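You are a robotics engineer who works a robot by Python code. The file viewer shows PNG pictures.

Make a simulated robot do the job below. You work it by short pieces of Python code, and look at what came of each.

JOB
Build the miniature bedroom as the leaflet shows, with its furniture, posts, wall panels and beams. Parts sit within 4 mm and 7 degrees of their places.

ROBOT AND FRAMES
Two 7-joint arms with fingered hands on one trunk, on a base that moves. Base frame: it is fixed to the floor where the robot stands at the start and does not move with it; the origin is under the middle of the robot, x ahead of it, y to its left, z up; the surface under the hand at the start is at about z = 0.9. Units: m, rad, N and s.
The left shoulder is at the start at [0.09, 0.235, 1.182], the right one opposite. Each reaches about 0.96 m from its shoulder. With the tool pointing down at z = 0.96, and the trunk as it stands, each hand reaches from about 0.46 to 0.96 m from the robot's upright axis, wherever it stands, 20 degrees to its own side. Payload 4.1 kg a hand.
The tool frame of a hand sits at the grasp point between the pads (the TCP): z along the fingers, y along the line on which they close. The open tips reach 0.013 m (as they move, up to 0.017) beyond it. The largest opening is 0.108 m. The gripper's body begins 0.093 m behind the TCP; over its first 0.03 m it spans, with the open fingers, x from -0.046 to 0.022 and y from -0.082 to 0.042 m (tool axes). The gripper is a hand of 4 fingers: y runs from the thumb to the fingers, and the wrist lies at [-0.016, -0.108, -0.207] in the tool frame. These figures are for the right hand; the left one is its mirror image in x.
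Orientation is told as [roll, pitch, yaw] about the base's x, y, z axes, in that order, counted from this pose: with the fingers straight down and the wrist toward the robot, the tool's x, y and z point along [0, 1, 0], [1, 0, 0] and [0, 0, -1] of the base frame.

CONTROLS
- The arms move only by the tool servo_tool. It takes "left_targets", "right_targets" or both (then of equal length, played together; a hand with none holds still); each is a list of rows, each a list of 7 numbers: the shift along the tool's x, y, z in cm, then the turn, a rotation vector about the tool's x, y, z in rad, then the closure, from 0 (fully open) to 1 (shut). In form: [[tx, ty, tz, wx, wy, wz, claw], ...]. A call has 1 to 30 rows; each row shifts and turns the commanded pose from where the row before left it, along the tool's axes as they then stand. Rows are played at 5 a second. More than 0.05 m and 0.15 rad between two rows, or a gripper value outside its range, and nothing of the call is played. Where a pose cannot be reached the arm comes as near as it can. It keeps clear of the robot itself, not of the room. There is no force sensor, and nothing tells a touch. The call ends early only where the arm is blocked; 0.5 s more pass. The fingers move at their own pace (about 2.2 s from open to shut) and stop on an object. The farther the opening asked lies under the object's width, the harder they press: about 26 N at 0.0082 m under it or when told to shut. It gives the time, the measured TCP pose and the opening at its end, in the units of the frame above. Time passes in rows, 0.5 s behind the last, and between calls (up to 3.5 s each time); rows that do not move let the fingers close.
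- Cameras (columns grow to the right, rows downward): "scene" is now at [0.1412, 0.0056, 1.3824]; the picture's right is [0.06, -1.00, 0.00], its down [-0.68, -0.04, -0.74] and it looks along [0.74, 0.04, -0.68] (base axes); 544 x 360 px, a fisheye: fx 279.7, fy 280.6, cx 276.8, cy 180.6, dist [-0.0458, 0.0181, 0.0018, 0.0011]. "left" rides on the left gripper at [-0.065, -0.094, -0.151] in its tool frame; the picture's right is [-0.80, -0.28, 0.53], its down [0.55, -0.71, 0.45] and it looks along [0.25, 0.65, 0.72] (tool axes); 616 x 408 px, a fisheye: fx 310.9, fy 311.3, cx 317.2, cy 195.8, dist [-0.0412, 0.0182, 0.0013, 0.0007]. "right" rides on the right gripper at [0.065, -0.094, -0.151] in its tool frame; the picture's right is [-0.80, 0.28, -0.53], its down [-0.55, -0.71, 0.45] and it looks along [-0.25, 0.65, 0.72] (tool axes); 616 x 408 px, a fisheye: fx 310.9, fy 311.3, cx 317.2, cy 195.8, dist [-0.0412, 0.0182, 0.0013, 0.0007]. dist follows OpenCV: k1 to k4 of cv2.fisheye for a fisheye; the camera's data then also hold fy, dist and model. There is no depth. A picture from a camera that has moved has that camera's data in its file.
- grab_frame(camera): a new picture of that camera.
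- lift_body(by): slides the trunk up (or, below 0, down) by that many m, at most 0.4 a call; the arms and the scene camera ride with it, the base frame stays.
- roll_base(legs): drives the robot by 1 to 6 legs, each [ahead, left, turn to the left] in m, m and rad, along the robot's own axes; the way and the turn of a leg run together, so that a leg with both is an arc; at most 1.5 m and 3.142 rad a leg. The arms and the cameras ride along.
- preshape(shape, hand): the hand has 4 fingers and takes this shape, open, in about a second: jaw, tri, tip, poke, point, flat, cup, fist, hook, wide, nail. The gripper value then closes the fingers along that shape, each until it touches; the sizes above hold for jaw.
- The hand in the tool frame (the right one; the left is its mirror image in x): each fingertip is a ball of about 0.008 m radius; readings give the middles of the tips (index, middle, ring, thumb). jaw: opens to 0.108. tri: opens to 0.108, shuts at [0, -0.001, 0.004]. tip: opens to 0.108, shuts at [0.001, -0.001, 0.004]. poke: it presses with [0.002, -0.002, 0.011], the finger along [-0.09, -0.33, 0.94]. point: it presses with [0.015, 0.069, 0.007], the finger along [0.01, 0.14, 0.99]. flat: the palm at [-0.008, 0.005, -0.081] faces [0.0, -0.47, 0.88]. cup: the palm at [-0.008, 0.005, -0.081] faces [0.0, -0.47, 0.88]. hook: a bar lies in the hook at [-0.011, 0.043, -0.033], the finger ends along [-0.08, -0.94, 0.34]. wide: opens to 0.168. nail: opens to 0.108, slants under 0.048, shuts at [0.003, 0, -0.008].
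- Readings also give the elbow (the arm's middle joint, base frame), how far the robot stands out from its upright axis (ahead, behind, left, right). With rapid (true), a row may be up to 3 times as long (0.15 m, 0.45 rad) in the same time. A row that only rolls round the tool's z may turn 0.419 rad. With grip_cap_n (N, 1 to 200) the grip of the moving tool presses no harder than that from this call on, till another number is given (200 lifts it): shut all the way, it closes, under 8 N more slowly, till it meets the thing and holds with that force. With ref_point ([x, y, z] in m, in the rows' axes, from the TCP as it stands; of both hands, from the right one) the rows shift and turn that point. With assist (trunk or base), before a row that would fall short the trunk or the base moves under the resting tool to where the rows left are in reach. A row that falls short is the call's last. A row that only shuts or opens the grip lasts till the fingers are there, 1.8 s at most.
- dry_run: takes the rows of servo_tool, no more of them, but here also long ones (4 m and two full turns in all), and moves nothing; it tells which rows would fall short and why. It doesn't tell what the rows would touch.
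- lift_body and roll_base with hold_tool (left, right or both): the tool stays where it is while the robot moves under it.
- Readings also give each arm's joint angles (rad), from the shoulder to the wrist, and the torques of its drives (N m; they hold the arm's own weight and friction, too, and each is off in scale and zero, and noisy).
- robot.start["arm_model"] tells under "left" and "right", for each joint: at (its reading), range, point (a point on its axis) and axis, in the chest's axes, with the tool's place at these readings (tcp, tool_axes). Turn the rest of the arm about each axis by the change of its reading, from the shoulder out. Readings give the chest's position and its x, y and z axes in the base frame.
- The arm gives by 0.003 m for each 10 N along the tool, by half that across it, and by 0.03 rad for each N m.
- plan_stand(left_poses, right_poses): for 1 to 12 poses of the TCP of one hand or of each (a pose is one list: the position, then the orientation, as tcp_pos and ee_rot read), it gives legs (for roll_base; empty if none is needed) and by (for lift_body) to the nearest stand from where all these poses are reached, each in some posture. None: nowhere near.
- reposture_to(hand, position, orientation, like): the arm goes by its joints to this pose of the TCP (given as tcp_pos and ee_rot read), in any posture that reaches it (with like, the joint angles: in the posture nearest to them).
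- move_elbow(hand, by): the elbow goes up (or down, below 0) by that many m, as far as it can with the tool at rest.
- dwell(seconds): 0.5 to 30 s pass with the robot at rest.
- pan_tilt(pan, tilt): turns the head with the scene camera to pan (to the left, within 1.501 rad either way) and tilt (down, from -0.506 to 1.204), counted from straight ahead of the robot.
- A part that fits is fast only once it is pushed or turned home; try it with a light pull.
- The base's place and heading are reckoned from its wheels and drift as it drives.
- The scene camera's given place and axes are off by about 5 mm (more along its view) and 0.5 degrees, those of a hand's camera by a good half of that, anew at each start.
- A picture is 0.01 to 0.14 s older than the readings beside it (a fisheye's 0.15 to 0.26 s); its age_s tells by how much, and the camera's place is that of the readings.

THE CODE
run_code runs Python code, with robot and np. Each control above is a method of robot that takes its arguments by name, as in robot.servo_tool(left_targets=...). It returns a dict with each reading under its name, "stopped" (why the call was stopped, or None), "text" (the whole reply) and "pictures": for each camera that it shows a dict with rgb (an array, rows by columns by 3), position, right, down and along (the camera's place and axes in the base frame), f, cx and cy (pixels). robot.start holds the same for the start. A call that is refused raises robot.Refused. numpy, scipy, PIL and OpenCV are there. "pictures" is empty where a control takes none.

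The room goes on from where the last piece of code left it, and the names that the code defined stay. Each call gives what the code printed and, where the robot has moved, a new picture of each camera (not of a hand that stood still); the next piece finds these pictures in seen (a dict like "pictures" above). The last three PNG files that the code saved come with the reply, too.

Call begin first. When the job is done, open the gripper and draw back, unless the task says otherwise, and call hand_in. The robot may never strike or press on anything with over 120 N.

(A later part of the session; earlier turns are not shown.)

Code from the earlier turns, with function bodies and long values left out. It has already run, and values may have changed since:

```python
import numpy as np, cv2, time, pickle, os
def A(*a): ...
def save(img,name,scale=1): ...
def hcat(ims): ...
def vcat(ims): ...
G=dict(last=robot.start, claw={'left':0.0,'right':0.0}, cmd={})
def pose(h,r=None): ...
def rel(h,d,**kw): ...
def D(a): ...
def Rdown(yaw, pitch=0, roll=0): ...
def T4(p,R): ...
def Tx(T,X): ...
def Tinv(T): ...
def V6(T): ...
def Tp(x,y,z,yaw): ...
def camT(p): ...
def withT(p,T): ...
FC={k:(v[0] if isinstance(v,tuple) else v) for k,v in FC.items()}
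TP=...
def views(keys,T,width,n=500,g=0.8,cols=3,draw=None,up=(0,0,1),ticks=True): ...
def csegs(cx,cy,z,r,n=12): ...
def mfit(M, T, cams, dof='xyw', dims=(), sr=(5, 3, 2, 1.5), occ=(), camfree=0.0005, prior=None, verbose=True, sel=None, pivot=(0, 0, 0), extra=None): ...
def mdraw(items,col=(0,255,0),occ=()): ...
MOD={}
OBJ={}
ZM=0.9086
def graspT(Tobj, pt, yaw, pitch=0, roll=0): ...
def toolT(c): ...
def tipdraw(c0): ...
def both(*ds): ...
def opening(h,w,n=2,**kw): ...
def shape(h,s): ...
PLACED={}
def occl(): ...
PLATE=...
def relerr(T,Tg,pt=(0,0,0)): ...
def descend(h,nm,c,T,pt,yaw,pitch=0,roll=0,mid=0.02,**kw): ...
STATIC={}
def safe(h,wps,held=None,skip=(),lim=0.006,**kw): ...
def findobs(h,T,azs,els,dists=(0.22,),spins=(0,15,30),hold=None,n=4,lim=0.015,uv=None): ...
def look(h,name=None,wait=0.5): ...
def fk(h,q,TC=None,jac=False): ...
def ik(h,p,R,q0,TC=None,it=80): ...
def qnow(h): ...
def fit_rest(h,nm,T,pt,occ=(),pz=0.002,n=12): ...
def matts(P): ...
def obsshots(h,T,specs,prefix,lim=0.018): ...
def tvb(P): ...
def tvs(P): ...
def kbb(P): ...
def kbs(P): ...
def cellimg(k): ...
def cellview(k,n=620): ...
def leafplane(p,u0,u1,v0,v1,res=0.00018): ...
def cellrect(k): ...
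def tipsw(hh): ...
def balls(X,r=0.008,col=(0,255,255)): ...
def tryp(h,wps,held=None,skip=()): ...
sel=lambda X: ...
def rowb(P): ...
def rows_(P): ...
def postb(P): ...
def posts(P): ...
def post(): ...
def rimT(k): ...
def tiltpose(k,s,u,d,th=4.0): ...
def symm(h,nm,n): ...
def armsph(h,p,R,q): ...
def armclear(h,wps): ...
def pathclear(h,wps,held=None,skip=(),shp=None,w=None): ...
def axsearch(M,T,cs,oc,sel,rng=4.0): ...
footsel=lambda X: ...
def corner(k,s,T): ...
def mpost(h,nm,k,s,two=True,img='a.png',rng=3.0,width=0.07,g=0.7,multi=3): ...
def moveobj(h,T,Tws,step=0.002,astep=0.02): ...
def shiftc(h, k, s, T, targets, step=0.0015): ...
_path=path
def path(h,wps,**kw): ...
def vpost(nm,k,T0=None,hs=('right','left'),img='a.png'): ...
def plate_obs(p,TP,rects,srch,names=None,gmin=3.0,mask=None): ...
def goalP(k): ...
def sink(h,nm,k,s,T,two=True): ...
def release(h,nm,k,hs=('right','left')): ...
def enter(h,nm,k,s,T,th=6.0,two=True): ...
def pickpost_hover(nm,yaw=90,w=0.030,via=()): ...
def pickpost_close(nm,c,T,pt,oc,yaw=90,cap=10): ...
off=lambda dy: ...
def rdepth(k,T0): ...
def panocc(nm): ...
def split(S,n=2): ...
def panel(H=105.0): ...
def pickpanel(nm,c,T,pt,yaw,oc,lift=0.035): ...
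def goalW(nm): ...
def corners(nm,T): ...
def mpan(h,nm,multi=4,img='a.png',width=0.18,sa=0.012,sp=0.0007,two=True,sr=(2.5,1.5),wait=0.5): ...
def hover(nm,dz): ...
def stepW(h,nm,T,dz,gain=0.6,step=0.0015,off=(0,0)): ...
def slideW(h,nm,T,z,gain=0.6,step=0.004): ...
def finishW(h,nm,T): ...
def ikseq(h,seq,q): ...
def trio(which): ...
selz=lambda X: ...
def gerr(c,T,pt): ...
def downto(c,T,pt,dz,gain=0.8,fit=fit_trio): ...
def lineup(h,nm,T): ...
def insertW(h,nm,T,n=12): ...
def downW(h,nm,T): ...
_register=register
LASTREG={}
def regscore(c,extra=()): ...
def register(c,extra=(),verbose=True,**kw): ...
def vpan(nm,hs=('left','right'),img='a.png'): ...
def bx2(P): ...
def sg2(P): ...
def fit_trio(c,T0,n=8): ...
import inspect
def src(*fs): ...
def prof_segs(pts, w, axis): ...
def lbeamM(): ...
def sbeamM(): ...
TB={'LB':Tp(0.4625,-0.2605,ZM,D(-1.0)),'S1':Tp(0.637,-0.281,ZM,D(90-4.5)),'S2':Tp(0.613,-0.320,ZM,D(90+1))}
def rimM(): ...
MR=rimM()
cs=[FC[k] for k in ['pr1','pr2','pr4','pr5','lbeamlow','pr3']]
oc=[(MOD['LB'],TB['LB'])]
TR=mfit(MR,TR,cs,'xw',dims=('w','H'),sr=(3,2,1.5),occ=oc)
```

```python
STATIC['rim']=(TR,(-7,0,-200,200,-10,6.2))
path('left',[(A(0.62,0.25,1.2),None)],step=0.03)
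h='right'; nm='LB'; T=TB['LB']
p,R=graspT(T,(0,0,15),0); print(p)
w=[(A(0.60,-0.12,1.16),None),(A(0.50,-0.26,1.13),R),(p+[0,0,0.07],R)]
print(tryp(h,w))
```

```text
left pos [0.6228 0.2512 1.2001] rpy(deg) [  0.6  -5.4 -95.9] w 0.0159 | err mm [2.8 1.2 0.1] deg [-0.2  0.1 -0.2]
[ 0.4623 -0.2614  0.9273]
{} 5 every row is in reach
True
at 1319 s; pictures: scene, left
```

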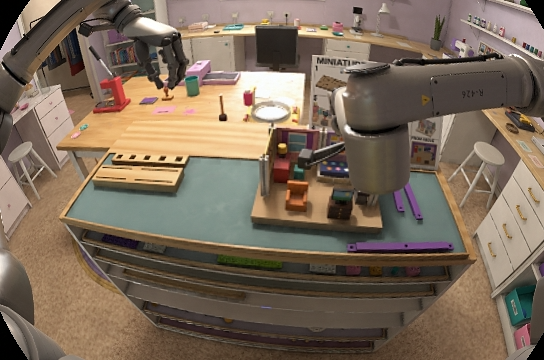

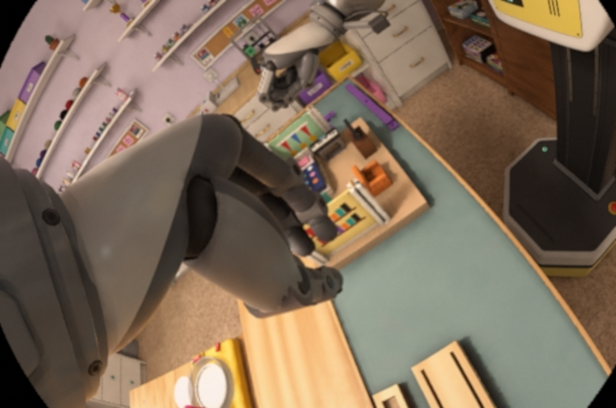

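```python
safe(h,w[:2],step=0.03,astep=0.1)
shape(h,'tri'); opening(h,0.028,2,grip_cap_n=12)
safe(h,[(p+[0,0,0.05],R)],step=0.025)
LASTREG.clear()
print(G['last']['text'][:1800])
c,T=None,TB['LB']
out=fit_rest(h,nm,T,(0,0,15)); print(type(out),len(out))
```

```text
right clear {}
right pos [ 0.4987 -0.2609  1.1301] rpy(deg) [ 0.7  0.1 -1.4] w 0.0002 | err mm [-1.3 -0.9  0.1] deg [ 0.7  0.1 -0.2]
right clear {}
right pos [ 0.4609 -0.2631  0.9771] rpy(deg) [ 0.7  0.2 -1.4] w 0.0285 | err mm [-1.4 -1.7 -0.2] deg [ 0.7  0.2 -0.2]
time_s: 1326.9
left_tcp_pos: [0.6222, 0.2494, 1.1996]
left_ee_rot: [0.011, -0.093, -1.673]
left_gripper_width: 0.0159
left_shape: tri
left_fingertips: [[-0.0108, 0.0153, 0.004], [0.0089, 0.0158, 0.0054], [0.0266, -0.0078, -0.06], [-0.0003, -0.0165, 0.0026]]
left_joint angles: [1.552, 1.211, -0.944, 1.471, 2.365, -1.545, -0.878]
left_joint torques: [23.9, 5.01, 8.85, -0.91, -0.02, 0.58, 0.04]
left_elbow: [0.3447, 0.5031, 1.29]
right_tcp_pos: [0.4609, -0.2631, 0.9771]
right_ee_rot: [0.013, 0.003, -0.024]
right_gripper_width: 0.0285
right_shape: tri
right_fingertips: [[0.0092, 0.0217, 0.0041], [-0.0094, 0.0219, 0.0042], [-0.0273, -0.0074, -0.0587], [-0.0013, -0.0218, 0.0024]]
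right_joint angles: [1.614, 1.56, -1.567, 2.419, -2.066, 1.117, -1.73]
right_joint torques: [12.62, 4.72, 7.26, -2.47, 0.08, 0.01, 0.22]
right_elbow: [0.2365, -0.5686, 1.3022]
right joints allow a turn about the tool's z of: [5.411, -0.698]
trunk travel left (down, up): [-0.675, 0.265]
robot x, y, heading: [-0.0012, 0.0018, 0.003]
stands out: [0.702, 0.289, 0.577, 0.647]
chest position: [0.0053, -0.0009, 1.1692]
chest axes: [[1.0, 0.0, -0.004], [0.0, 1.0, 0.0002], [0.004, -0.0002, 1.0]]
head pan, tilt: [0.056, 0.738]
multi [210, 210, 210, 209, 209, 209, 209, 203, 88, 73, 71, 70] [ 464.1 -261.1  907.2] [ 0.   0.  -0.8]
  grasp point in tool [-0.9  4.1 50.4]
<class 'tuple'> 2
at 1327 s; pictures: scene, right
```

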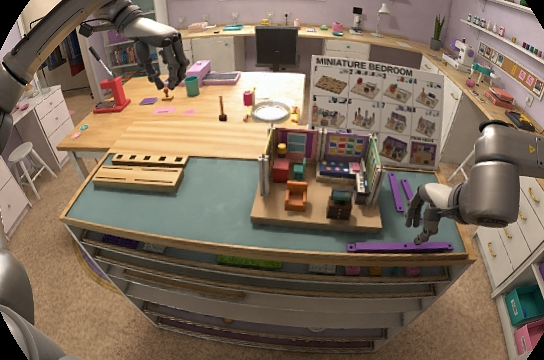

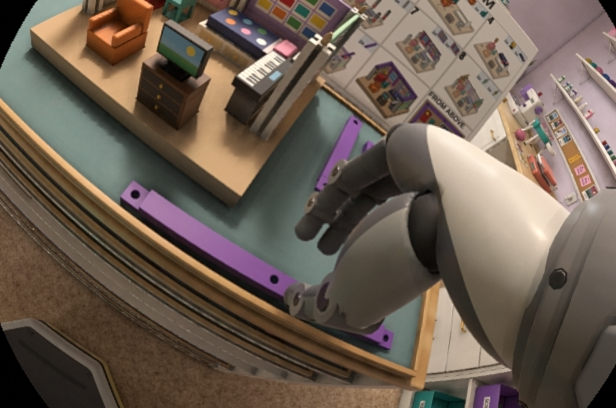

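```python
c,T=out; pt=(0,0,14.5)
out=descend(h,nm,c,T,pt,0,mid=0.015); c,T=out
print(gerr(c,T,pt)); print(tipsw(h))
save(views([c],Tx(T,A(0,0,0.01)),0.12,n=600,cols=1,draw=mdraw([(MOD[nm],T),(MR,TR,(255,255,0))])),'a.png')
```

```text
multi [230, 230, 230, 230, 230, 230, 207, 207, 59, 59, 55, 47] [ 464.2 -261.1  909. ] [ 0.   0.  -0.8]
  grasp point in tool [ 1.2  0.7 -0.9]
  tips in obj [[21.0, 8.0, 13.2], [21.2, -10.6, 13.0], [-7.9, -28.5, 76.0], [-22.5, -2.4, 15.0]]
[ 1.1548  0.6549 -0.8772]
[[ 0.4861 -0.2546  0.9221]
 [ 0.4861 -0.2732  0.922 ]
 [ 0.4567 -0.2908  0.985 ]
 [ 0.4425 -0.2645  0.924 ]]
at 1329 s; pictures: scene, right, a.png
```

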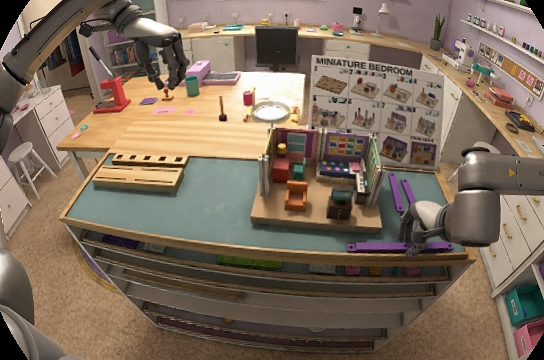

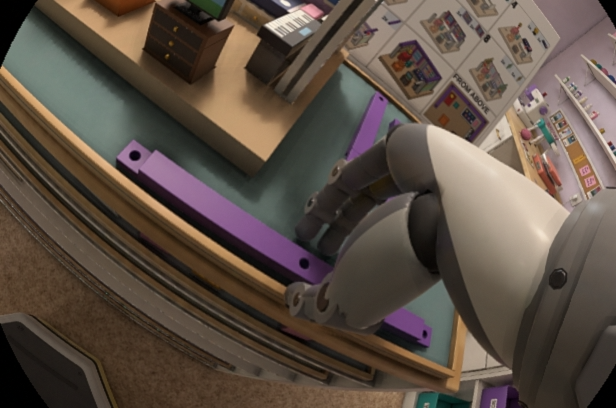

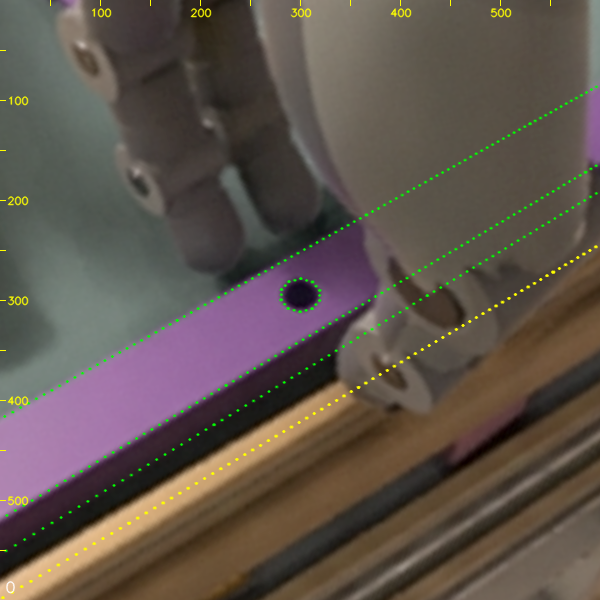

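```python
p0,R0_=G['cmd'][h]; ex=T[:3,0]; ey=T[:3,1]
path(h,[(p0+ex*0.004+ey*0.002,R0_),(p0+ex*0.012+ey*0.002,R0_),(p0+ex*0.022+ey*0.002-[0,0,0.003],R0_),(p0+ex*0.018+ey*0.002-[0,0,0.003],R0_)],step=0.0025)
T=T@Tp(0.016,0,0,0); pt=(0,0,9.5)
c,T=fit_rest(h,nm,T,pt); print(gerr(c,T,pt))
save(views([c],Tx(T,A(0,0,0.01)),0.3,n=900,cols=1,draw=mdraw([(MOD[nm],T),(MR,TR,(255,255,0))])),'a.png')
```

```text
right pos [ 0.4775 -0.2621  0.9239] rpy(deg) [-0.1  1.  -0.9] w 0.0276 | err mm [-6.9 -1.5  0.5] deg [ 0.6  1.1 -0.3]
LARGE ERROR 0.007106875374183955 0.02282752392651306 ["right joints allow a turn about the tool's z of"]
multi [217, 216, 216, 75, 75, 74, 74, 74, 68, 64, 60, 52] [ 477.9 -261.8  908.6] [0.  0.  0.2]
  grasp point in tool [-0.1  1.9  2.4]
[-0.0766  1.9417  2.355 ]
at 1333 s; pictures: scene, right, a.png
```

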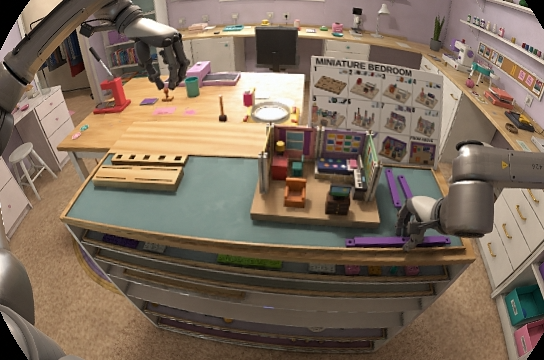

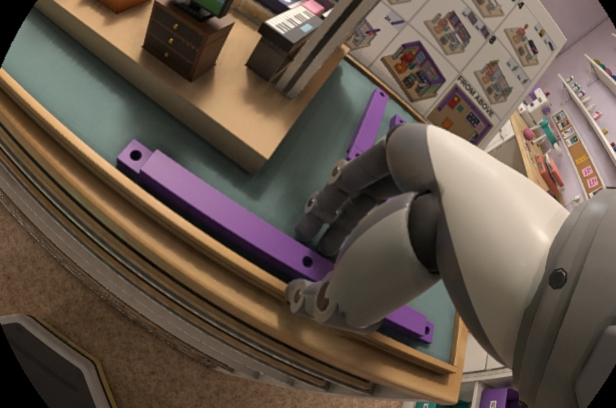

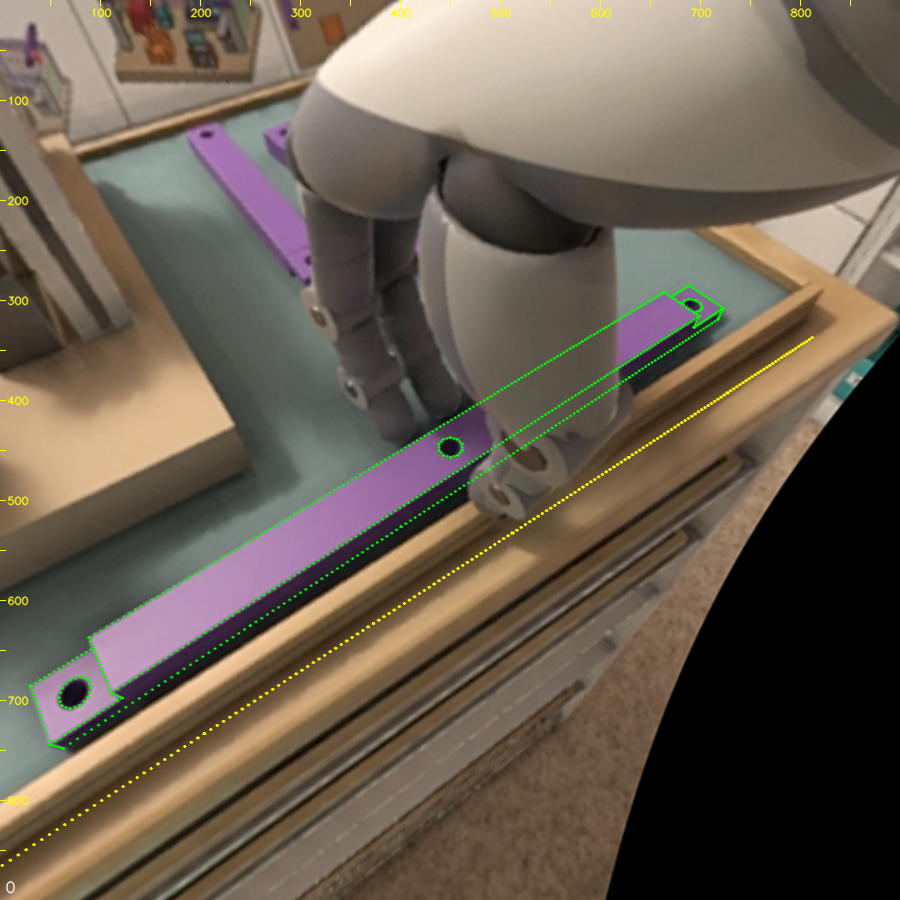

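```python
print(G['last']['right_joint torques'],G['last']['right_fingertips'])
p0,R0_=G['cmd'][h]
r=_path(h,[(p0-ex*0.007,R0_),(p0-ex*0.008+[0,0,0.004],R0_),(p0-ex*0.008+[0,0,0.05],R0_)],step=0.004)
print(G['last']['right_joint torques'],G['last']['right_fingertips'])
c=look(h); cl=look('left',wait=0)
print(PLATE.keys(),PLATE['P'])
save(vcat([c['rgb'],cl['rgb']]),'a.png',scale=1.5)
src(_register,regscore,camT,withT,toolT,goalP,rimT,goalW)
```

```text
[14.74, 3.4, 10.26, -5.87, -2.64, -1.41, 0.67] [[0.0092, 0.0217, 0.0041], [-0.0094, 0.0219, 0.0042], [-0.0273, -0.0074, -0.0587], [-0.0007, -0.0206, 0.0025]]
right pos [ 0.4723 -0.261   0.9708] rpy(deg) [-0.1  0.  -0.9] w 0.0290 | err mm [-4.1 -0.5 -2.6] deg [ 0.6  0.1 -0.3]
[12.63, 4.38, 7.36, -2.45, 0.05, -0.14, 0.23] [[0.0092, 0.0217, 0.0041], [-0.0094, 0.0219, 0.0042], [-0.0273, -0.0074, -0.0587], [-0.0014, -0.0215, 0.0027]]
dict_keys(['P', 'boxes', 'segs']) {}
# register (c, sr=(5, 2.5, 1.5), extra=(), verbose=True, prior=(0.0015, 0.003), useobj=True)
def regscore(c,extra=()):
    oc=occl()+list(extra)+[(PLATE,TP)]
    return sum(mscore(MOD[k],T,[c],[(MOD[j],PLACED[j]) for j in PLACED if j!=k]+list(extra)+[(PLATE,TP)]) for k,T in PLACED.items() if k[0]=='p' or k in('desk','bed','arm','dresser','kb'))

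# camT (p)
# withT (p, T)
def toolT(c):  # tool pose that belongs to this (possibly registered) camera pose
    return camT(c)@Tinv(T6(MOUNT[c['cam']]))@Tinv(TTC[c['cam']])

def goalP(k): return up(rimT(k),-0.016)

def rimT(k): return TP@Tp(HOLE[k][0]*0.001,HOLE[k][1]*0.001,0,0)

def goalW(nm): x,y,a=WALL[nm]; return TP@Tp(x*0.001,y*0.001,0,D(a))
at 1337 s; pictures: scene, right, a.png
```

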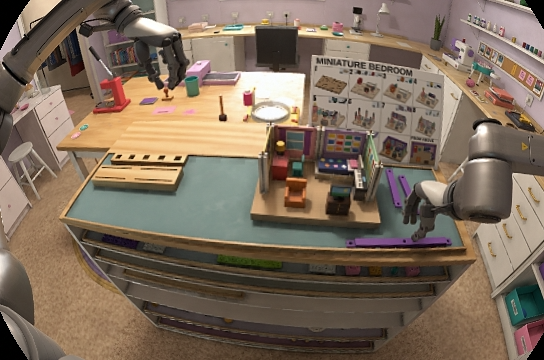

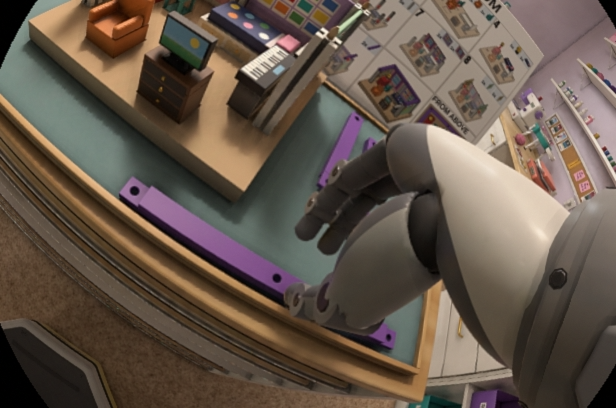

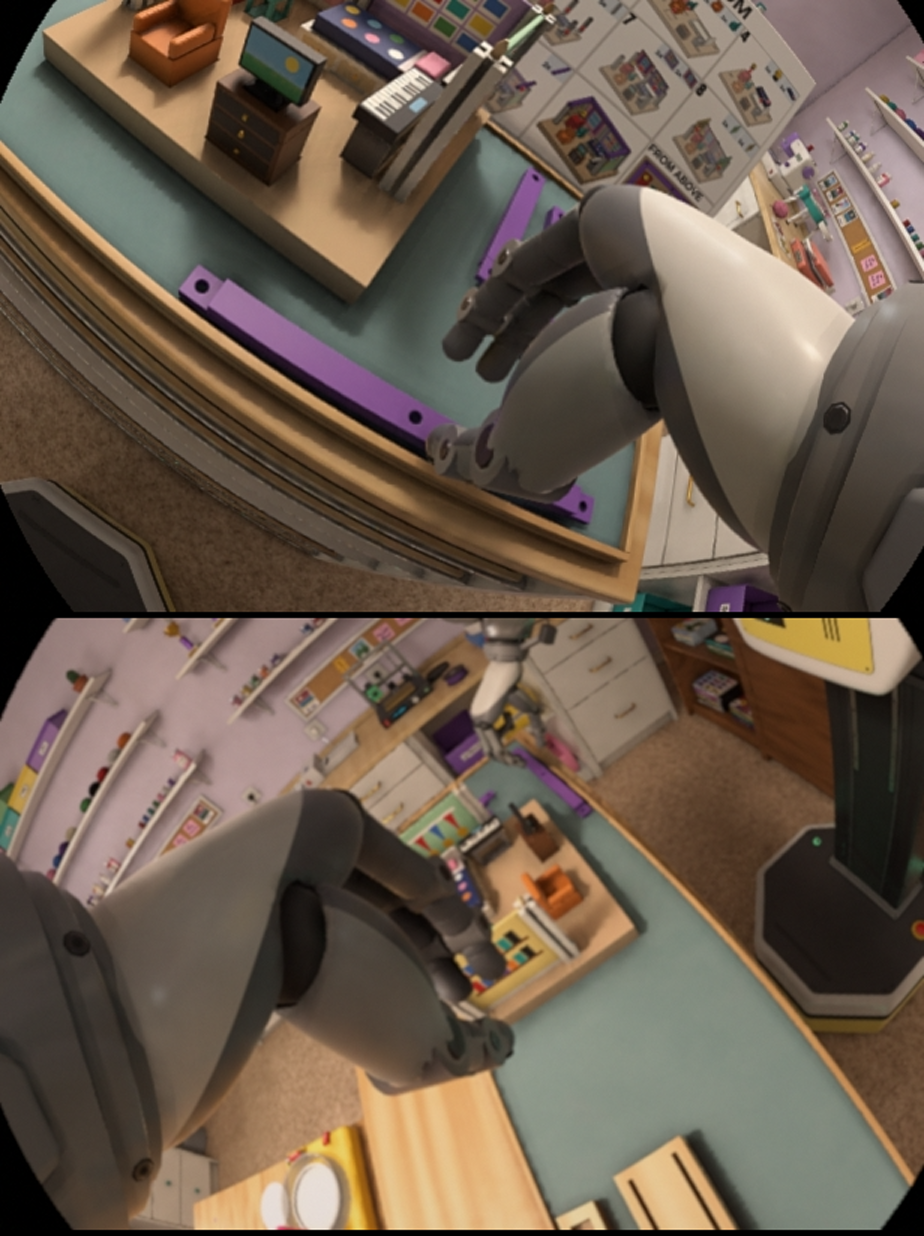

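```python
dT=Tp(0.4779,-0.2618,0,D(0.2))@Tinv(Tp(0.4642,-0.2611,0,D(-0.8)))
OLD=dict(TP=TP.copy(),PLACED={k:v.copy() for k,v in PLACED.items()},TB={k:v.copy() for k,v in TB.items()},TR=TR.copy(),STATIC=dict(STATIC))
def shiftworld(dT):
    global TR
    TP[:]=dT@TP
    for k in PLACED: PLACED[k]=dT@PLACED[k]
    for k in TB: TB[k]=dT@TB[k]; OBJ[k]=TB[k]
    TR=dT@TR
    for k in STATIC: STATIC[k]=(dT@STATIC[k][0],STATIC[k][1])
shiftworld(dT); LASTREG.clear()
print(TP)
c1=register(c); cl1=register(cl)
for a,b in ((c,c1),(cl,cl1)):
    d=camT(a)@Tinv(camT(b)); print(np.round((Tx(d,TP[:3,3])-TP[:3,3])*1000,1),np.round(V6(d)[3:]*57.3,2))
dr=mdraw([(MOD[k],PLACED[k]) for k in PLACED]+[(PLATE,TP)]+[(MOD[k],TB[k],(255,255,0)) for k in TB],occ=occl())
save(views([c1,cl1],Tx(TP,A(-0.1,-0.07,0.03)),0.45,n=800,cols=2,draw=dr),'a.png')
```

```text
[[ 0.9985  0.0555  0.0002  0.7224]
 [-0.0555  0.9985  0.0004 -0.0746]
 [-0.0002 -0.0004  1.      0.9326]
 [ 0.      0.      0.      1.    ]]
reg right [705, 705, 703, 701, 698] [-0.07  1.71 -0.42 -0.04  0.14  0.12]
reg left [787, 781, 464, 443, 384] [ 2.98 -2.5   2.05  0.05  0.13  0.35]
[0.9 1.9 0.1] [0.04 0.08 0.17]
[4.7 2.2 2.1] [-0.1   0.16  0.32]
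at 1337 s; pictures: a.png
```

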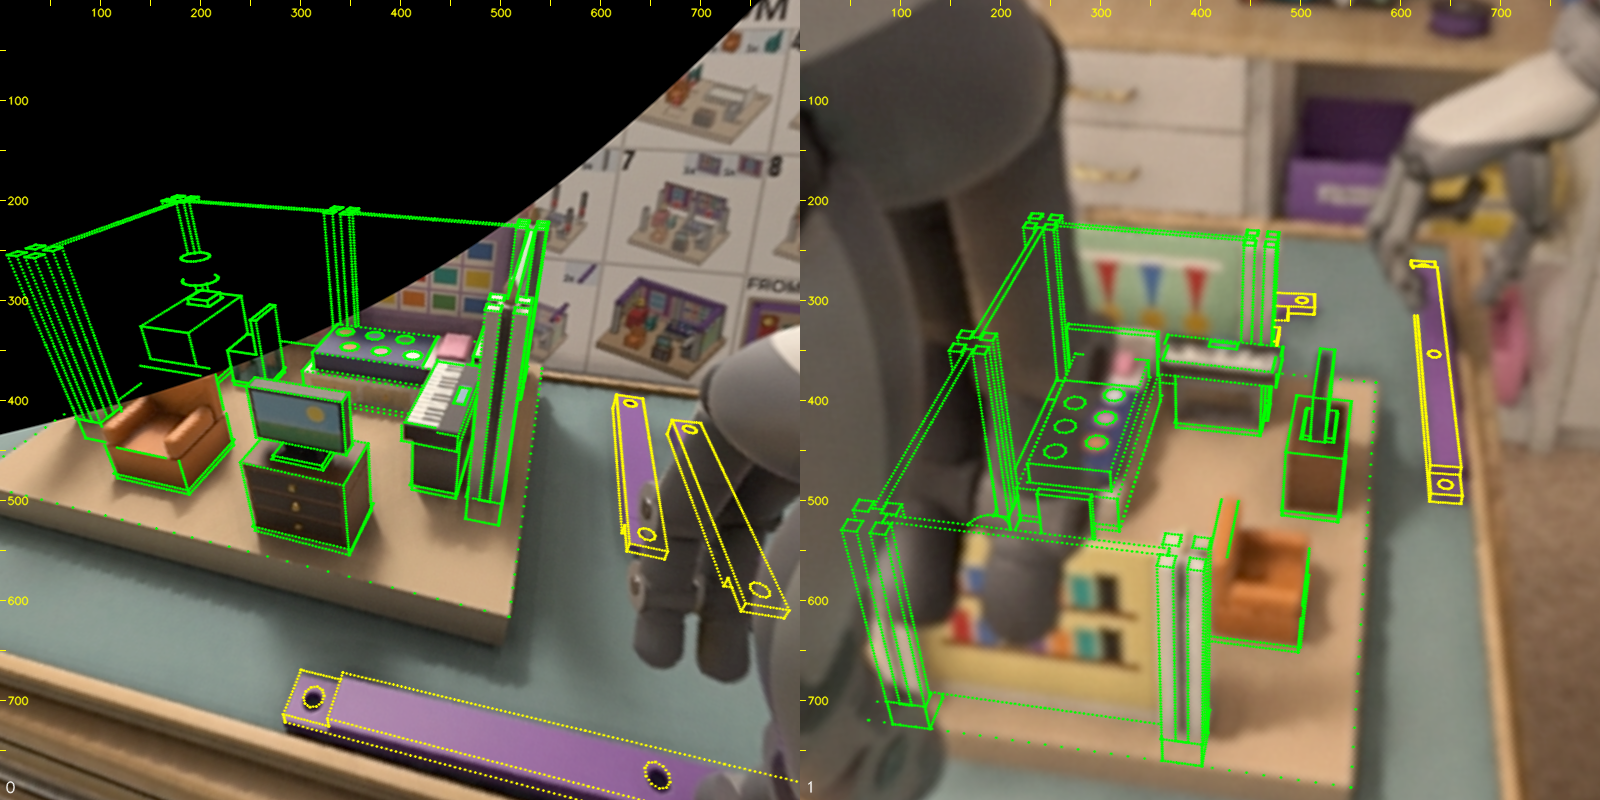

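```python
shiftworld(Tp(0.0015,0.002,0,0)@Tp(0.7224,-0.0746,0,D(0.18))@Tinv(Tp(0.7224,-0.0746,0,0))); LASTREG.clear()
tgt=Tx(TB['LB'],A(-0.012,0,0.012))
res=findobs('left',tgt,(-95,-90,-80),(15,22,30),dists=(0.22,0.27),spins=(0,20,40),n=8)
print(res[0] if res else None)
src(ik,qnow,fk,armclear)
```

```text
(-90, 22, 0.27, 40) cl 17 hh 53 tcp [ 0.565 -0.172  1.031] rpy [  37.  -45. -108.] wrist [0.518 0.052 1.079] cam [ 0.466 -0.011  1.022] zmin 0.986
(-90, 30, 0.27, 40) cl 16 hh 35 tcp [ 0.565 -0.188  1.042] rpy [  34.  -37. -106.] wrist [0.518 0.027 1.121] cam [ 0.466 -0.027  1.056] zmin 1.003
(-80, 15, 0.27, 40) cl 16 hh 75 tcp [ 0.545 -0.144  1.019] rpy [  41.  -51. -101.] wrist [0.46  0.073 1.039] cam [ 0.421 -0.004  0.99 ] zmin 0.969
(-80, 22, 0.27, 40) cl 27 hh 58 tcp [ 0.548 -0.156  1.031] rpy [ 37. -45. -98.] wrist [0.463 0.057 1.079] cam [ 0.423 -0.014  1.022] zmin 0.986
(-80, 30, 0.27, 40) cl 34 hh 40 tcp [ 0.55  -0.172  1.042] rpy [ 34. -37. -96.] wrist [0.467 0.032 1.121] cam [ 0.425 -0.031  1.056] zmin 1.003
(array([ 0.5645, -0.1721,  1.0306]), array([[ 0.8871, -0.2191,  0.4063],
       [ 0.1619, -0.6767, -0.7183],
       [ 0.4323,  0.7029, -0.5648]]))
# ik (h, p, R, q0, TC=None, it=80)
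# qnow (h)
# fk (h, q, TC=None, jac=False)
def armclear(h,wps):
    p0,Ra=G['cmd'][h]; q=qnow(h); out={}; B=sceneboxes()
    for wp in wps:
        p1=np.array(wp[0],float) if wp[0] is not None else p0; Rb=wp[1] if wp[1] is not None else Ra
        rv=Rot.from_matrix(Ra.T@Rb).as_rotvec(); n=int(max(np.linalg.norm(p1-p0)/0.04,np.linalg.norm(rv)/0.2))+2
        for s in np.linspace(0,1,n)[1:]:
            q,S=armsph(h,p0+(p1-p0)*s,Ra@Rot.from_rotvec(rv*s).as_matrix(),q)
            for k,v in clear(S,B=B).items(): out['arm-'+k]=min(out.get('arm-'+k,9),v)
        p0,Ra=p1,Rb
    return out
at 1337 s; pictures: scene
```

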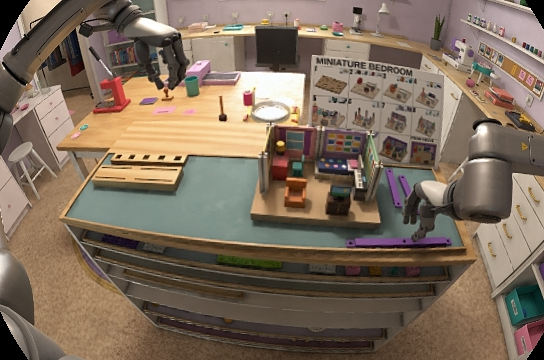

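```python
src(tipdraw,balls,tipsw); print(c.keys())
c=look('right',wait=0)
try:
    a=views([c],pose('right')[0],0.09,n=700,cols=1,g=0.6,draw=tipdraw('right'))
    save(a,'a.png')
except Exception as e: print(e)
cs,Ty=G['meas']
save(views([cs[1]],Tx(Ty,A(0,0,0.1)),0.09,n=700,cols=1,g=0.6),'b.png'); print(cs[0].keys())
```

```text
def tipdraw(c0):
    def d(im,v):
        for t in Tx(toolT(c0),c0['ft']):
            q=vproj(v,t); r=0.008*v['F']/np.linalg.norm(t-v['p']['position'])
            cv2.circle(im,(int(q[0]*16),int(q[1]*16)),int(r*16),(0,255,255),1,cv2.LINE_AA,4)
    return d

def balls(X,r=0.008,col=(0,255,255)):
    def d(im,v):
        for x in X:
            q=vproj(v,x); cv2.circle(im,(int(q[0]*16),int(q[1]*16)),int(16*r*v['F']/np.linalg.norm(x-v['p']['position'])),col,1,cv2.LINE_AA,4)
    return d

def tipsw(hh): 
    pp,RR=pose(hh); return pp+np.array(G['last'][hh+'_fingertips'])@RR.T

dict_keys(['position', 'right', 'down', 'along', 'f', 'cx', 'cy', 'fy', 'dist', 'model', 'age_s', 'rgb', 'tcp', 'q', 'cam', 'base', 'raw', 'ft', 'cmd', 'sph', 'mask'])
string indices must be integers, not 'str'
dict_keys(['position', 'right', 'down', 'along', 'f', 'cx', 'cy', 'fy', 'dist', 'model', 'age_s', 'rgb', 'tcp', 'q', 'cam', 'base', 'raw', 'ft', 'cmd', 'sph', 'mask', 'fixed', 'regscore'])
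at 1337 s; pictures: b.png
```

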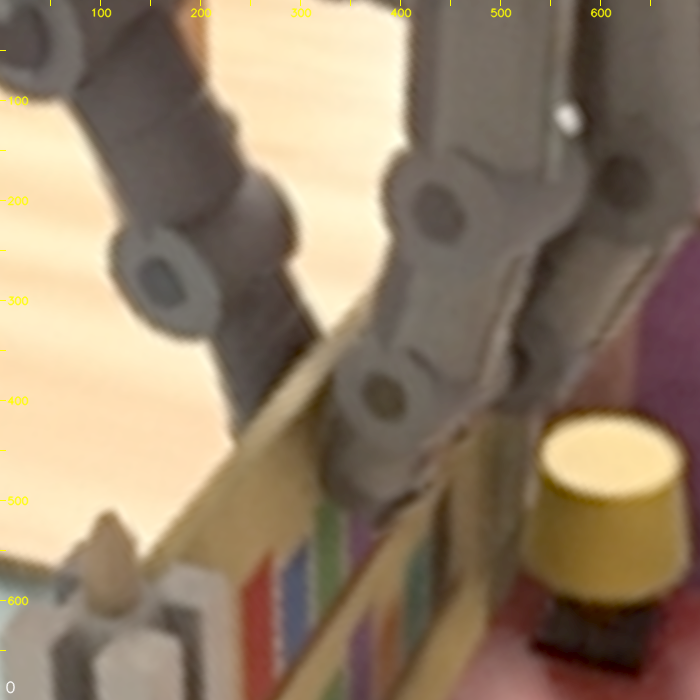

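```python
a=views([c],pose('right')[0],0.09,n=700,cols=1,g=0.6,draw=tipdraw(c))
b=views([cs[1]],Tx(Ty,A(0,0,0.1)),0.09,n=700,cols=1,g=0.6,draw=tipdraw(cs[0]))
save(hcat([a,b]),'a.png'); print(c['sph'].shape if hasattr(c['sph'],'shape') else type(c['sph']))
S=np.array(c['sph']); print(np.round(S[S[:,2]>-0.04]*1000,1))
```

```text
(136, 4)
[[ 611.7  234.7 1197.9    7.5]
 [ 611.4  231.7 1200.1    7.7]
 [ 611.1  228.6 1202.3    7.9]
 [ 610.7  225.6 1204.5    8.1]
 [ 610.4  222.5 1206.7    8.3]
 [ 610.1  219.5 1208.8    8.5]
 [ 610.1  219.5 1208.8    8.5]
 [ 609.9  218.  1213.3    8.6]
 [ 609.7  216.5 1217.7    8.7]
 [ 609.5  215.  1222.1    8.8]
 [ 609.3  213.5 1226.5    8.8]
 [ 609.1  212.1 1230.9    8.9]
 [ 608.9  210.6 1235.3    9. ]
 [ 608.9  210.6 1235.3    9. ]
 [ 609.   211.6 1239.7    9.1]
 [ 609.   212.7 1244.1    9.2]
 [ 609.1  213.7 1248.6    9.2]
 [ 609.1  214.7 1253.     9.3]
 [ 609.2  215.8 1257.4    9.4]
 [ 609.3  216.8 1261.8    9.5]
 [ 609.3  217.9 1266.2    9.6]
 [ 609.4  218.9 1270.7    9.7]
 [ 609.5  220.  1275.1    9.8]
 [ 609.5  221.  1279.5    9.8]
 [ 609.6  222.1 1283.9    9.9]
 [ 609.6  223.1 1288.4   10. ]
 [ 630.6  232.8 1198.1    7.5]
 [ 630.3  229.8 1200.3    7.7]
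 [ 630.   226.7 1202.5    7.9]
 [ 629.6  223.7 1204.7    8.1]
 [ 629.3  220.6 1206.8    8.3]
 [ 629.   217.6 1209.     8.5]
 [ 629.   217.6 1209.     8.5]
 [ 628.8  216.1 1213.4    8.6]
 [ 628.6  214.6 1217.8    8.7]
 [ 628.4  213.1 1222.3    8.8]
 [ 628.2  211.6 1226.7    8.8]
 [ 628.   210.1 1231.1    8.9]
 [ 627.8  208.6 1235.5    9. ]
 [ 627.8  208.6 1235.5    9. ]
 [ 627.9  209.7 1239.9    9.1]
 [ 627.9  210.7 1244.3    9.2]
 [ 628.   211.8 1248.7    9.2]
 [ 628.   212.8 1253.2    9.3]
 [ 628.1  213.9 1257.6    9.4]
 [ 628.2  214.9 1262.     9.5]
 [ 628.2  216.  1266.4    9.6]
 [ 628.3  217.  1270.9    9.7]
 [ 628.4  218.  1275.3    9.8]
 [ 628.4  219.1 1279.7    9.8]
 [ 628.5  220.1 1284.1    9.9]
 [ 628.5  221.2 1288.5   10. ]
 [ 648.9  239.3 1244.7    8. ]
 [ 649.3  243.2 1244.7    8. ]
 [ 649.7  247.2 1244.6    8. ]
 [ 650.1  251.2 1244.6    8. ]
 [ 650.5  255.2 1244.6    8. ]
 [ 650.9  259.2 1244.5    8. ]
 [ 651.3  263.2 1244.5    8. ]
 [ 648.9  239.3 1244.7    9. ]
 [ 648.8  238.7 1249.4    9. ]
 [ 648.7  238.1 1254.1    9. ]
 [ 648.6  237.6 1258.8    9. ]
 [ 648.5  237.  1263.5    9. ]
 [ 648.4  236.4 1268.2    9. ]
 [ 648.3  235.9 1272.9    9. ]
 [ 648.2  235.3 1277.6    9. ]
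 [ 648.1  234.8 1282.3    9. ]
 [ 650.6  256.3 1245.1    8. ]
 [ 650.8  258.3 1249.3    8. ]
 [ 651.   260.4 1253.5    8. ]
 [ 651.1  262.4 1257.6    8. ]
 [ 625.7  265.3 1196.1    8. ]
 [ 625.9  267.8 1199.6    8.3]
 [ 626.1  270.2 1203.     8.6]
 [ 626.3  272.6 1206.5    8.9]
 [ 626.6  275.  1210.     9.2]
 [ 626.8  277.4 1213.5    9.5]
 [ 626.8  277.4 1213.5    9.5]
 [ 626.9  279.3 1218.3    9.9]
 [ 627.   281.2 1223.1   10.2]
 [ 627.2  283.  1227.9   10.6]
 [ 627.3  284.9 1232.6   10.9]
 [ 627.5  286.7 1237.4   11.3]
 [ 627.6  288.6 1242.2   11.6]
 [ 627.8  290.5 1247.    12. ]
 [ 627.8  290.5 1247.    14. ]
 [ 628.   289.5 1255.1   15. ]
 [ 628.3  288.5 1263.2   16. ]
 [ 628.5  287.6 1271.3   17. ]
 [ 628.8  286.6 1279.5   18. ]
 [ 629.1  285.6 1287.6   19. ]
 [ 613.8  235.6 1297.2   19. ]
 [ 614.8  245.3 1300.8   19.3]
 [ 615.7  254.9 1304.4   19.7]
 [ 616.7  264.6 1307.9   20. ]
 [ 617.6  274.2 1311.5   20.3]
 [ 618.6  283.9 1315.1   20.7]
 [ 619.5  293.5 1318.6   21. ]
 [ 620.5  303.2 1322.2   21.3]
 [ 621.4  312.9 1325.8   21.7]
 [ 622.3  322.5 1329.4   22. ]
 [ 632.7  233.7 1297.4   19. ]
 [ 633.7  243.3 1301.    19.3]
 [ 634.6  253.  1304.6   19.7]
 [ 635.6  262.7 1308.1   20. ]
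 [ 636.5  272.3 1311.7   20.3]
 [ 637.5  282.  1315.3   20.7]
 [ 638.4  291.6 1318.8   21. ]
 [ 639.4  301.3 1322.4   21.3]
 [ 640.3  310.9 1326.    21.7]
 [ 641.3  320.6 1329.5   22. ]
 [ 651.6  231.8 1297.6   19. ]
 [ 652.6  241.4 1301.2   19.3]
 [ 653.5  251.1 1304.8   19.7]
 [ 654.5  260.7 1308.3   20. ]
 [ 655.4  270.4 1311.9   20.3]
 [ 656.4  280.  1315.5   20.7]
 [ 657.3  289.7 1319.    21. ]
 [ 658.3  299.4 1322.6   21.3]
 [ 659.2  309.  1326.2   21.7]
 [ 660.2  318.7 1329.7   22. ]
 [ 642.2  321.4 1339.5   42. ]
 [ 644.5  339.1 1358.6   48.7]
 [ 646.8  356.8 1377.7   55.3]
 [ 649.1  374.5 1396.9   62. ]
 [ 567.1  363.6 1341.6   20. ]
 [ 570.3  371.2 1350.4   23. ]
 [ 573.5  378.8 1359.3   26. ]
 [ 578.2  375.3 1359.6   18. ]
 [ 587.2  373.7 1361.4   18. ]
 [ 596.2  372.1 1363.2   18. ]
 [ 605.3  370.5 1365.1   18. ]
 [ 614.3  368.9 1366.9   18. ]
 [ 623.3  367.3 1368.7   18. ]
 [ 632.4  365.7 1370.5   18. ]]
at 1337 s; pictures: a.png
```

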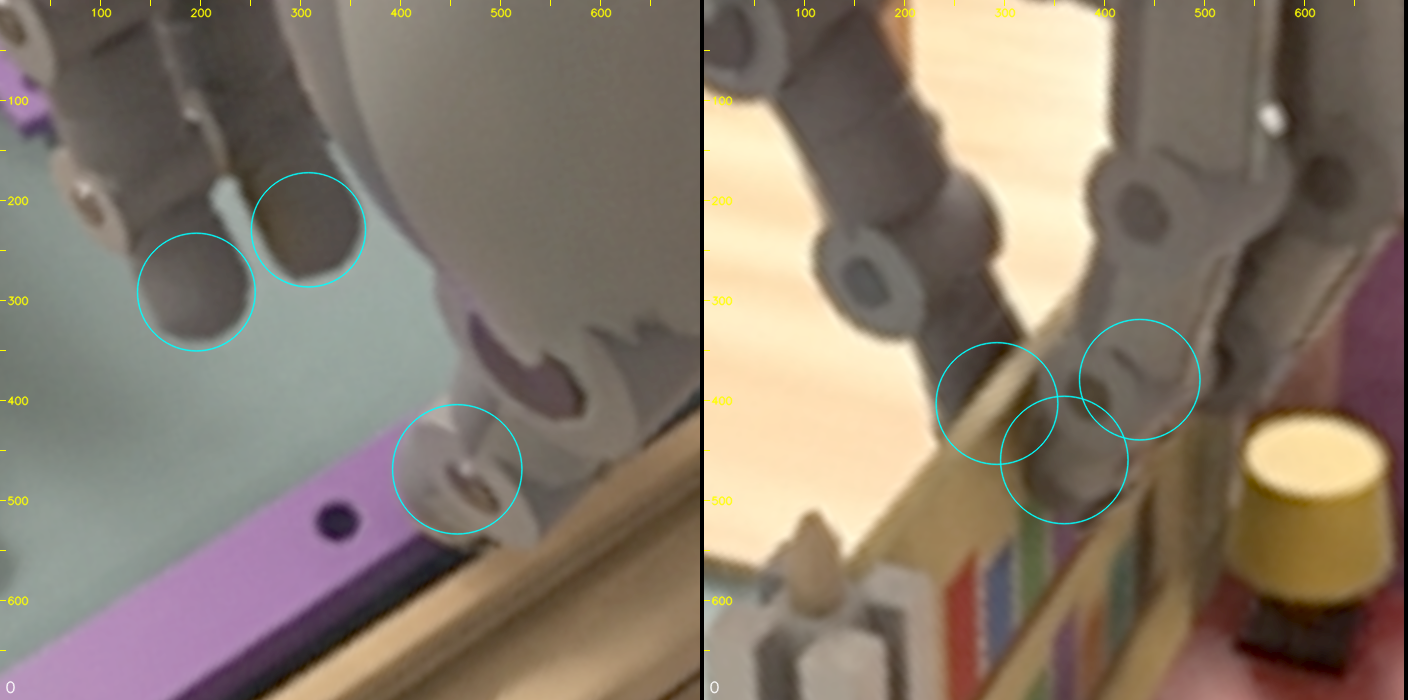

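```python
h='right'; nm='LB'; T=TB['LB']
c,T=fit_rest(h,nm,T,(0,0,15))
def thumb_goal(c,T,tp,yaw=0,pitch=0):
    R=T[:3,:3]@Rdown(yaw,pitch); p=Tx(T,np.array(tp)*0.001)-R@np.array(c['ft'][3]); Tc=c['cmd']@Tinv(toolT(c))@T4(p,R); return Tc[:3,3],Tc[:3,:3]
def tipsobj(c,T): return np.round(Tx(Tinv(T)@toolT(c),np.array(c['ft']))*1000,1)
path(h,[thumb_goal(c,T,(-17.8,0,30),0,3)],step=0.01)
c,T=fit_rest(h,nm,T,(0,0,15)); print(tipsobj(c,T))
path(h,[thumb_goal(c,T,(-17.8,0,21),0,3)],step=0.003)
c,T=fit_rest(h,nm,T,(0,0,15)); print(tipsobj(c,T),G['last']['right_joint torques'])
cr=register(c,extra=[(MOD[nm],T)]); T2=mfit(MOD[nm],TB['LB'],[cr],'xyw',sr=(3,1.5),camfree=1e-5); print(tipsobj(cr,T2))
save(views([c],Tx(T,A(0,0,0.01)),0.12,n=600,cols=1,draw=both(mdraw([(MOD[nm],T)]),tipdraw(c))),'a.png')
```

```text
multi [210, 210, 210, 210, 210, 210, 210, 209, 90, 90, 90, 23] [ 476.2 -261.4  908.4] [0.  0.  0.1]
  grasp point in tool [-0.8  3.7 44.4]
right pos [ 0.4818 -0.2601  0.9407] rpy(deg) [-0.3  2.6 -0. ] w 0.0290 | err mm [-2.2  0.3 -1.2] deg [ 0.3 -0.3 -0.3]
multi [229, 229, 229, 229, 229, 229, 191, 176, 106, 76, 76, 55] [ 476.8 -259.8  907.5] [ 0.  0. -0.]
  grasp point in tool [-0.7 -4.2 12.7]
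[[ 26.4   9.9  26.1]
 [ 26.6  -8.7  26.1]
 [  0.2 -26.4  90.3]
 [-16.7  -0.7  29.5]]
right pos [ 0.4806 -0.2603  0.9322] rpy(deg) [0.2 3.3 0.1] w 0.0290 | err mm [-2.2 -0.5 -1. ] deg [ 0.6 -0.1 -0.3]
multi [237, 236, 236, 236, 236, 235, 233, 230, 179, 95, 55, 55] [ 475.1 -261.4  908.3] [0. 0. 0.]
  grasp point in tool [-2.3 -2.9  4.6]
[[ 24.7  11.6  17.8]
 [ 25.   -7.   17.6]
 [ -0.6 -25.   82.1]
 [-18.3   0.8  21.6]] [14.3, 6.3, 7.27, -1.8, 0.05, -0.14, 0.25]
reg right [520, 488, 485, 481, 458] [ 0.17 -0.37  0.39  0.05  0.08 -0.16]
fit [ 476.9 -261.9  908.6] [ 0.   0.  -0.4] sd {'x': 0.1, 'y': 0.1, 'w': 0.05} {} n/med [(185, 0.26)]
[[ 23.7  12.   17.6]
 [ 24.1  -6.5  17.5]
 [ -1.4 -24.6  82. ]
 [-19.3   0.9  21.5]]
at 1341 s; pictures: scene, right, a.png
```

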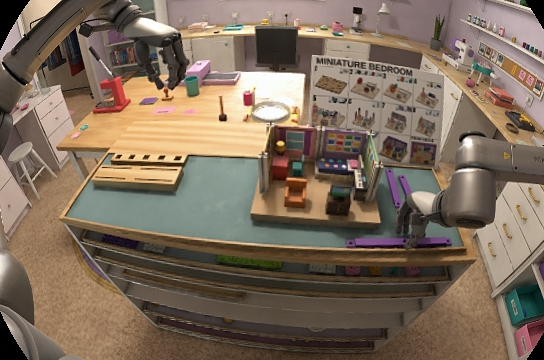

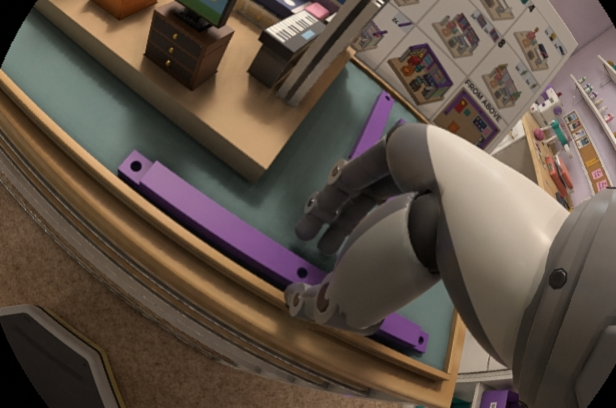

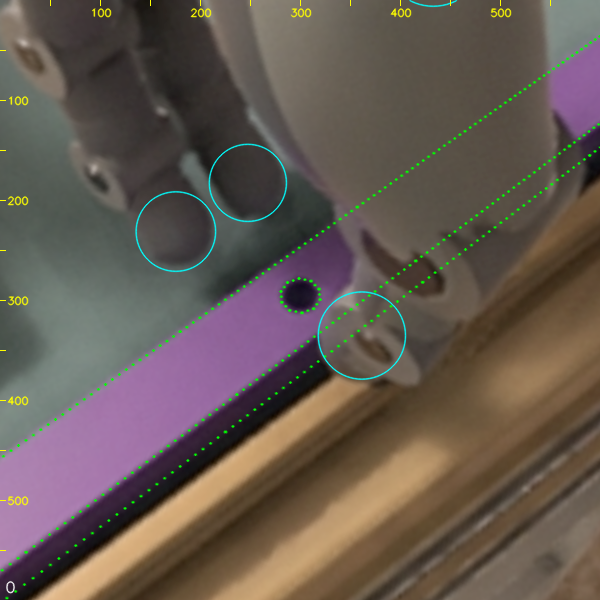

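```python
def rimgap(c,T):
    cr=register(c,extra=[(MOD[nm],T)],verbose=False); Tq=toolT(cr)@Tinv(toolT(c))@T
    Tq=mfit(MOD[nm],Tq,[cr],'xyzw',sr=(3,1.5),camfree=1e-5,verbose=False); return np.round(relerr(Tq,TB['LB']),1),Tq
ex=T[:3,0]
rel(h,ex*0.0015+[0,0,-0.0043],step=0.0015); tq=G['last']['right_joint torques']; c,T=fit_rest(h,nm,T,(0,0,15),n=5); print(tipsobj(c,T)[3],tq)
if abs(tq[4]-0.05)<0.3:
    for i in range(2):
        rel(h,ex*0.0035,step=0.0018); tq=G['last']['right_joint torques']; c,T=fit_rest(h,nm,T@Tp(0.002,0,0,0),(0,0,15),n=8); print(tipsobj(c,T)[3],tq,rimgap(c,T)[0])
        if abs(tq[4]-0.05)>0.4: break
save(views([c],Tx(T,A(0,0,0.01)),0.2,n=700,cols=1,draw=both(mdraw([(MOD[nm],T)]),tipdraw(c))),'a.png')
```

```text
right pos [ 0.481  -0.2597  0.9274] rpy(deg) [0.1 3.3 0.4] w 0.0290 | err mm [-3.3  0.1 -1.5] deg [ 0.5 -0.1  0.1]
multi [130, 112, 88, 84, 83] [ 472.7 -261.2  909.3] [ 0.  0. -1.]
  grasp point in tool [-2.2 -9.4  0.7]
[-12.    0.5  17.4] [13.16, 5.6, 7.64, -1.77, 0.05, -0.11, 0.37]
right pos [ 0.4864 -0.2597  0.9292] rpy(deg) [-0.1  3.3  0.3] w 0.0292 | err mm [-1.4  0.1  0.3] deg [ 0.4 -0.1 -0.1]
multi [239, 239, 239, 239, 239, 239, 215, 97] [ 475.5 -260.8  907.8] [0. 0. 0.]
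  grasp point in tool [-1.8 -7.6  1. ]
[-13.7   0.4  17.8] [12.96, 5.32, 7.82, -2.18, 0.08, -0.11, 0.26] [-1.3 -0.4 -0.4 -0.2 -0.1  0. ]
right pos [ 0.4894 -0.2602  0.9272] rpy(deg) [-0.1  3.3  0.4] w 0.0293 | err mm [-1.9 -0.4 -1.7] deg [ 0.4 -0.1  0.1]
multi [226, 226, 226, 64, 54, 45, 44, 33] [ 480.1 -261.1  907.7] [0.  0.  0.2]
  grasp point in tool [-2.5 -8.3  1.5]
[-13.1   1.1  18.2] [14.13, 5.35, 7.82, -2.03, 0.05, -0.11, 0.22] [ 1.5 -0.3 -0.4 -0.  -0.2  0.2]
at 1345 s; pictures: scene, right, a.png
```

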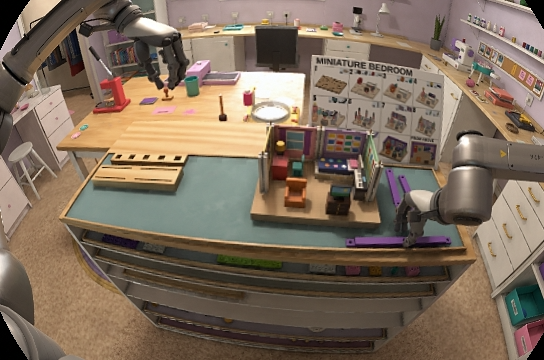

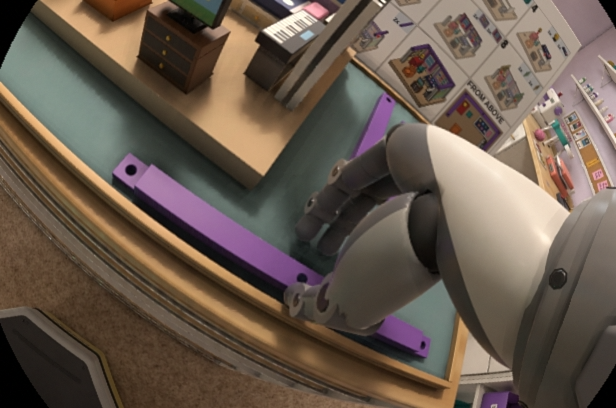

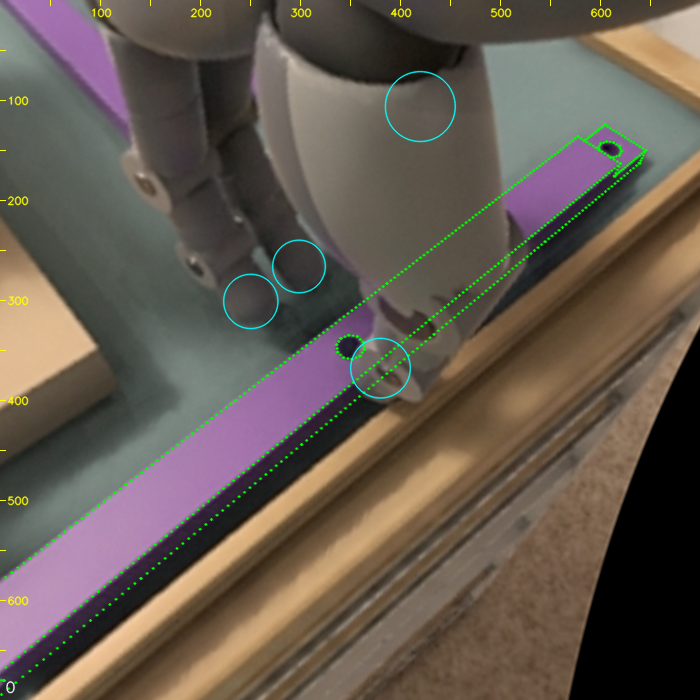

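```python
for d in ([0.004,0],[0.003,-0.0015],[0.004,0],[0.004,0]):
    rel(h,ex*d[0]+[0,0,d[1]],step=0.002,quiet=True); tq=G['last']['right_joint torques']; c,T=fit_rest(h,nm,T@Tp(d[0],0,0,0),(0,0,15),n=8); print(tipsobj(c,T)[3],tq,rimgap(c,T)[0])
    if abs(tq[4]-0.05)>0.4: break
save(views([c],Tx(T,A(0,0,0.01)),0.3,n=800,cols=1,draw=both(mdraw([(MOD[nm],T)]),tipdraw(c))),'a.png')
```

```text
multi [227, 227, 227, 227, 227, 227, 198, 109] [ 483.3 -260.3  908.5] [0.  0.  0.1]
  grasp point in tool [-2.4 -8.3  1.1]
[-14.3   1.6  16.9] [13.74, 5.18, 7.7, -2.22, 0.04, -0.14, 0.23] [ 5.2 -0.  -0.4 -0.2 -0.2  0.1]
multi [225, 225, 225, 225, 209, 133, 57, 44] [ 487.6 -262.1  909.1] [0.  0.  0.1]
  grasp point in tool [-2.4 -6.3 -1.3]
[-16.4   1.6  14.7] [13.84, 5.62, 7.6, -2.27, -0.06, -0.17, 0.25] [ 9.9 -0.2 -0.4 -0.1 -0.2  0.1]
multi [220, 220, 215, 83, 83, 83, 74, 69] [ 493.9 -260.9  908.7] [ 0.   0.  -0.1]
  grasp point in tool [-2.4 -6.4 -0.9]
[-16.4   1.6  15.1] [14.7, 5.39, 7.95, -2.08, 0.12, -0.14, 0.27] [14.5 -0.1 -0.3  0.  -0.   0. ]
multi [219, 219, 219, 218, 218, 218, 97, 71] [ 498.  -260.9  908.1] [ 0.   0.  -0.4]
  grasp point in tool [-2.4 -6.5 -0.8]
[-16.2   1.4  15.1] [14.82, 5.62, 8.11, -1.87, 0.11, -0.17, 0.19] [19.1 -0.1 -0.3  0.  -0.1 -0.3]
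at 1350 s; pictures: scene, right, a.png
```

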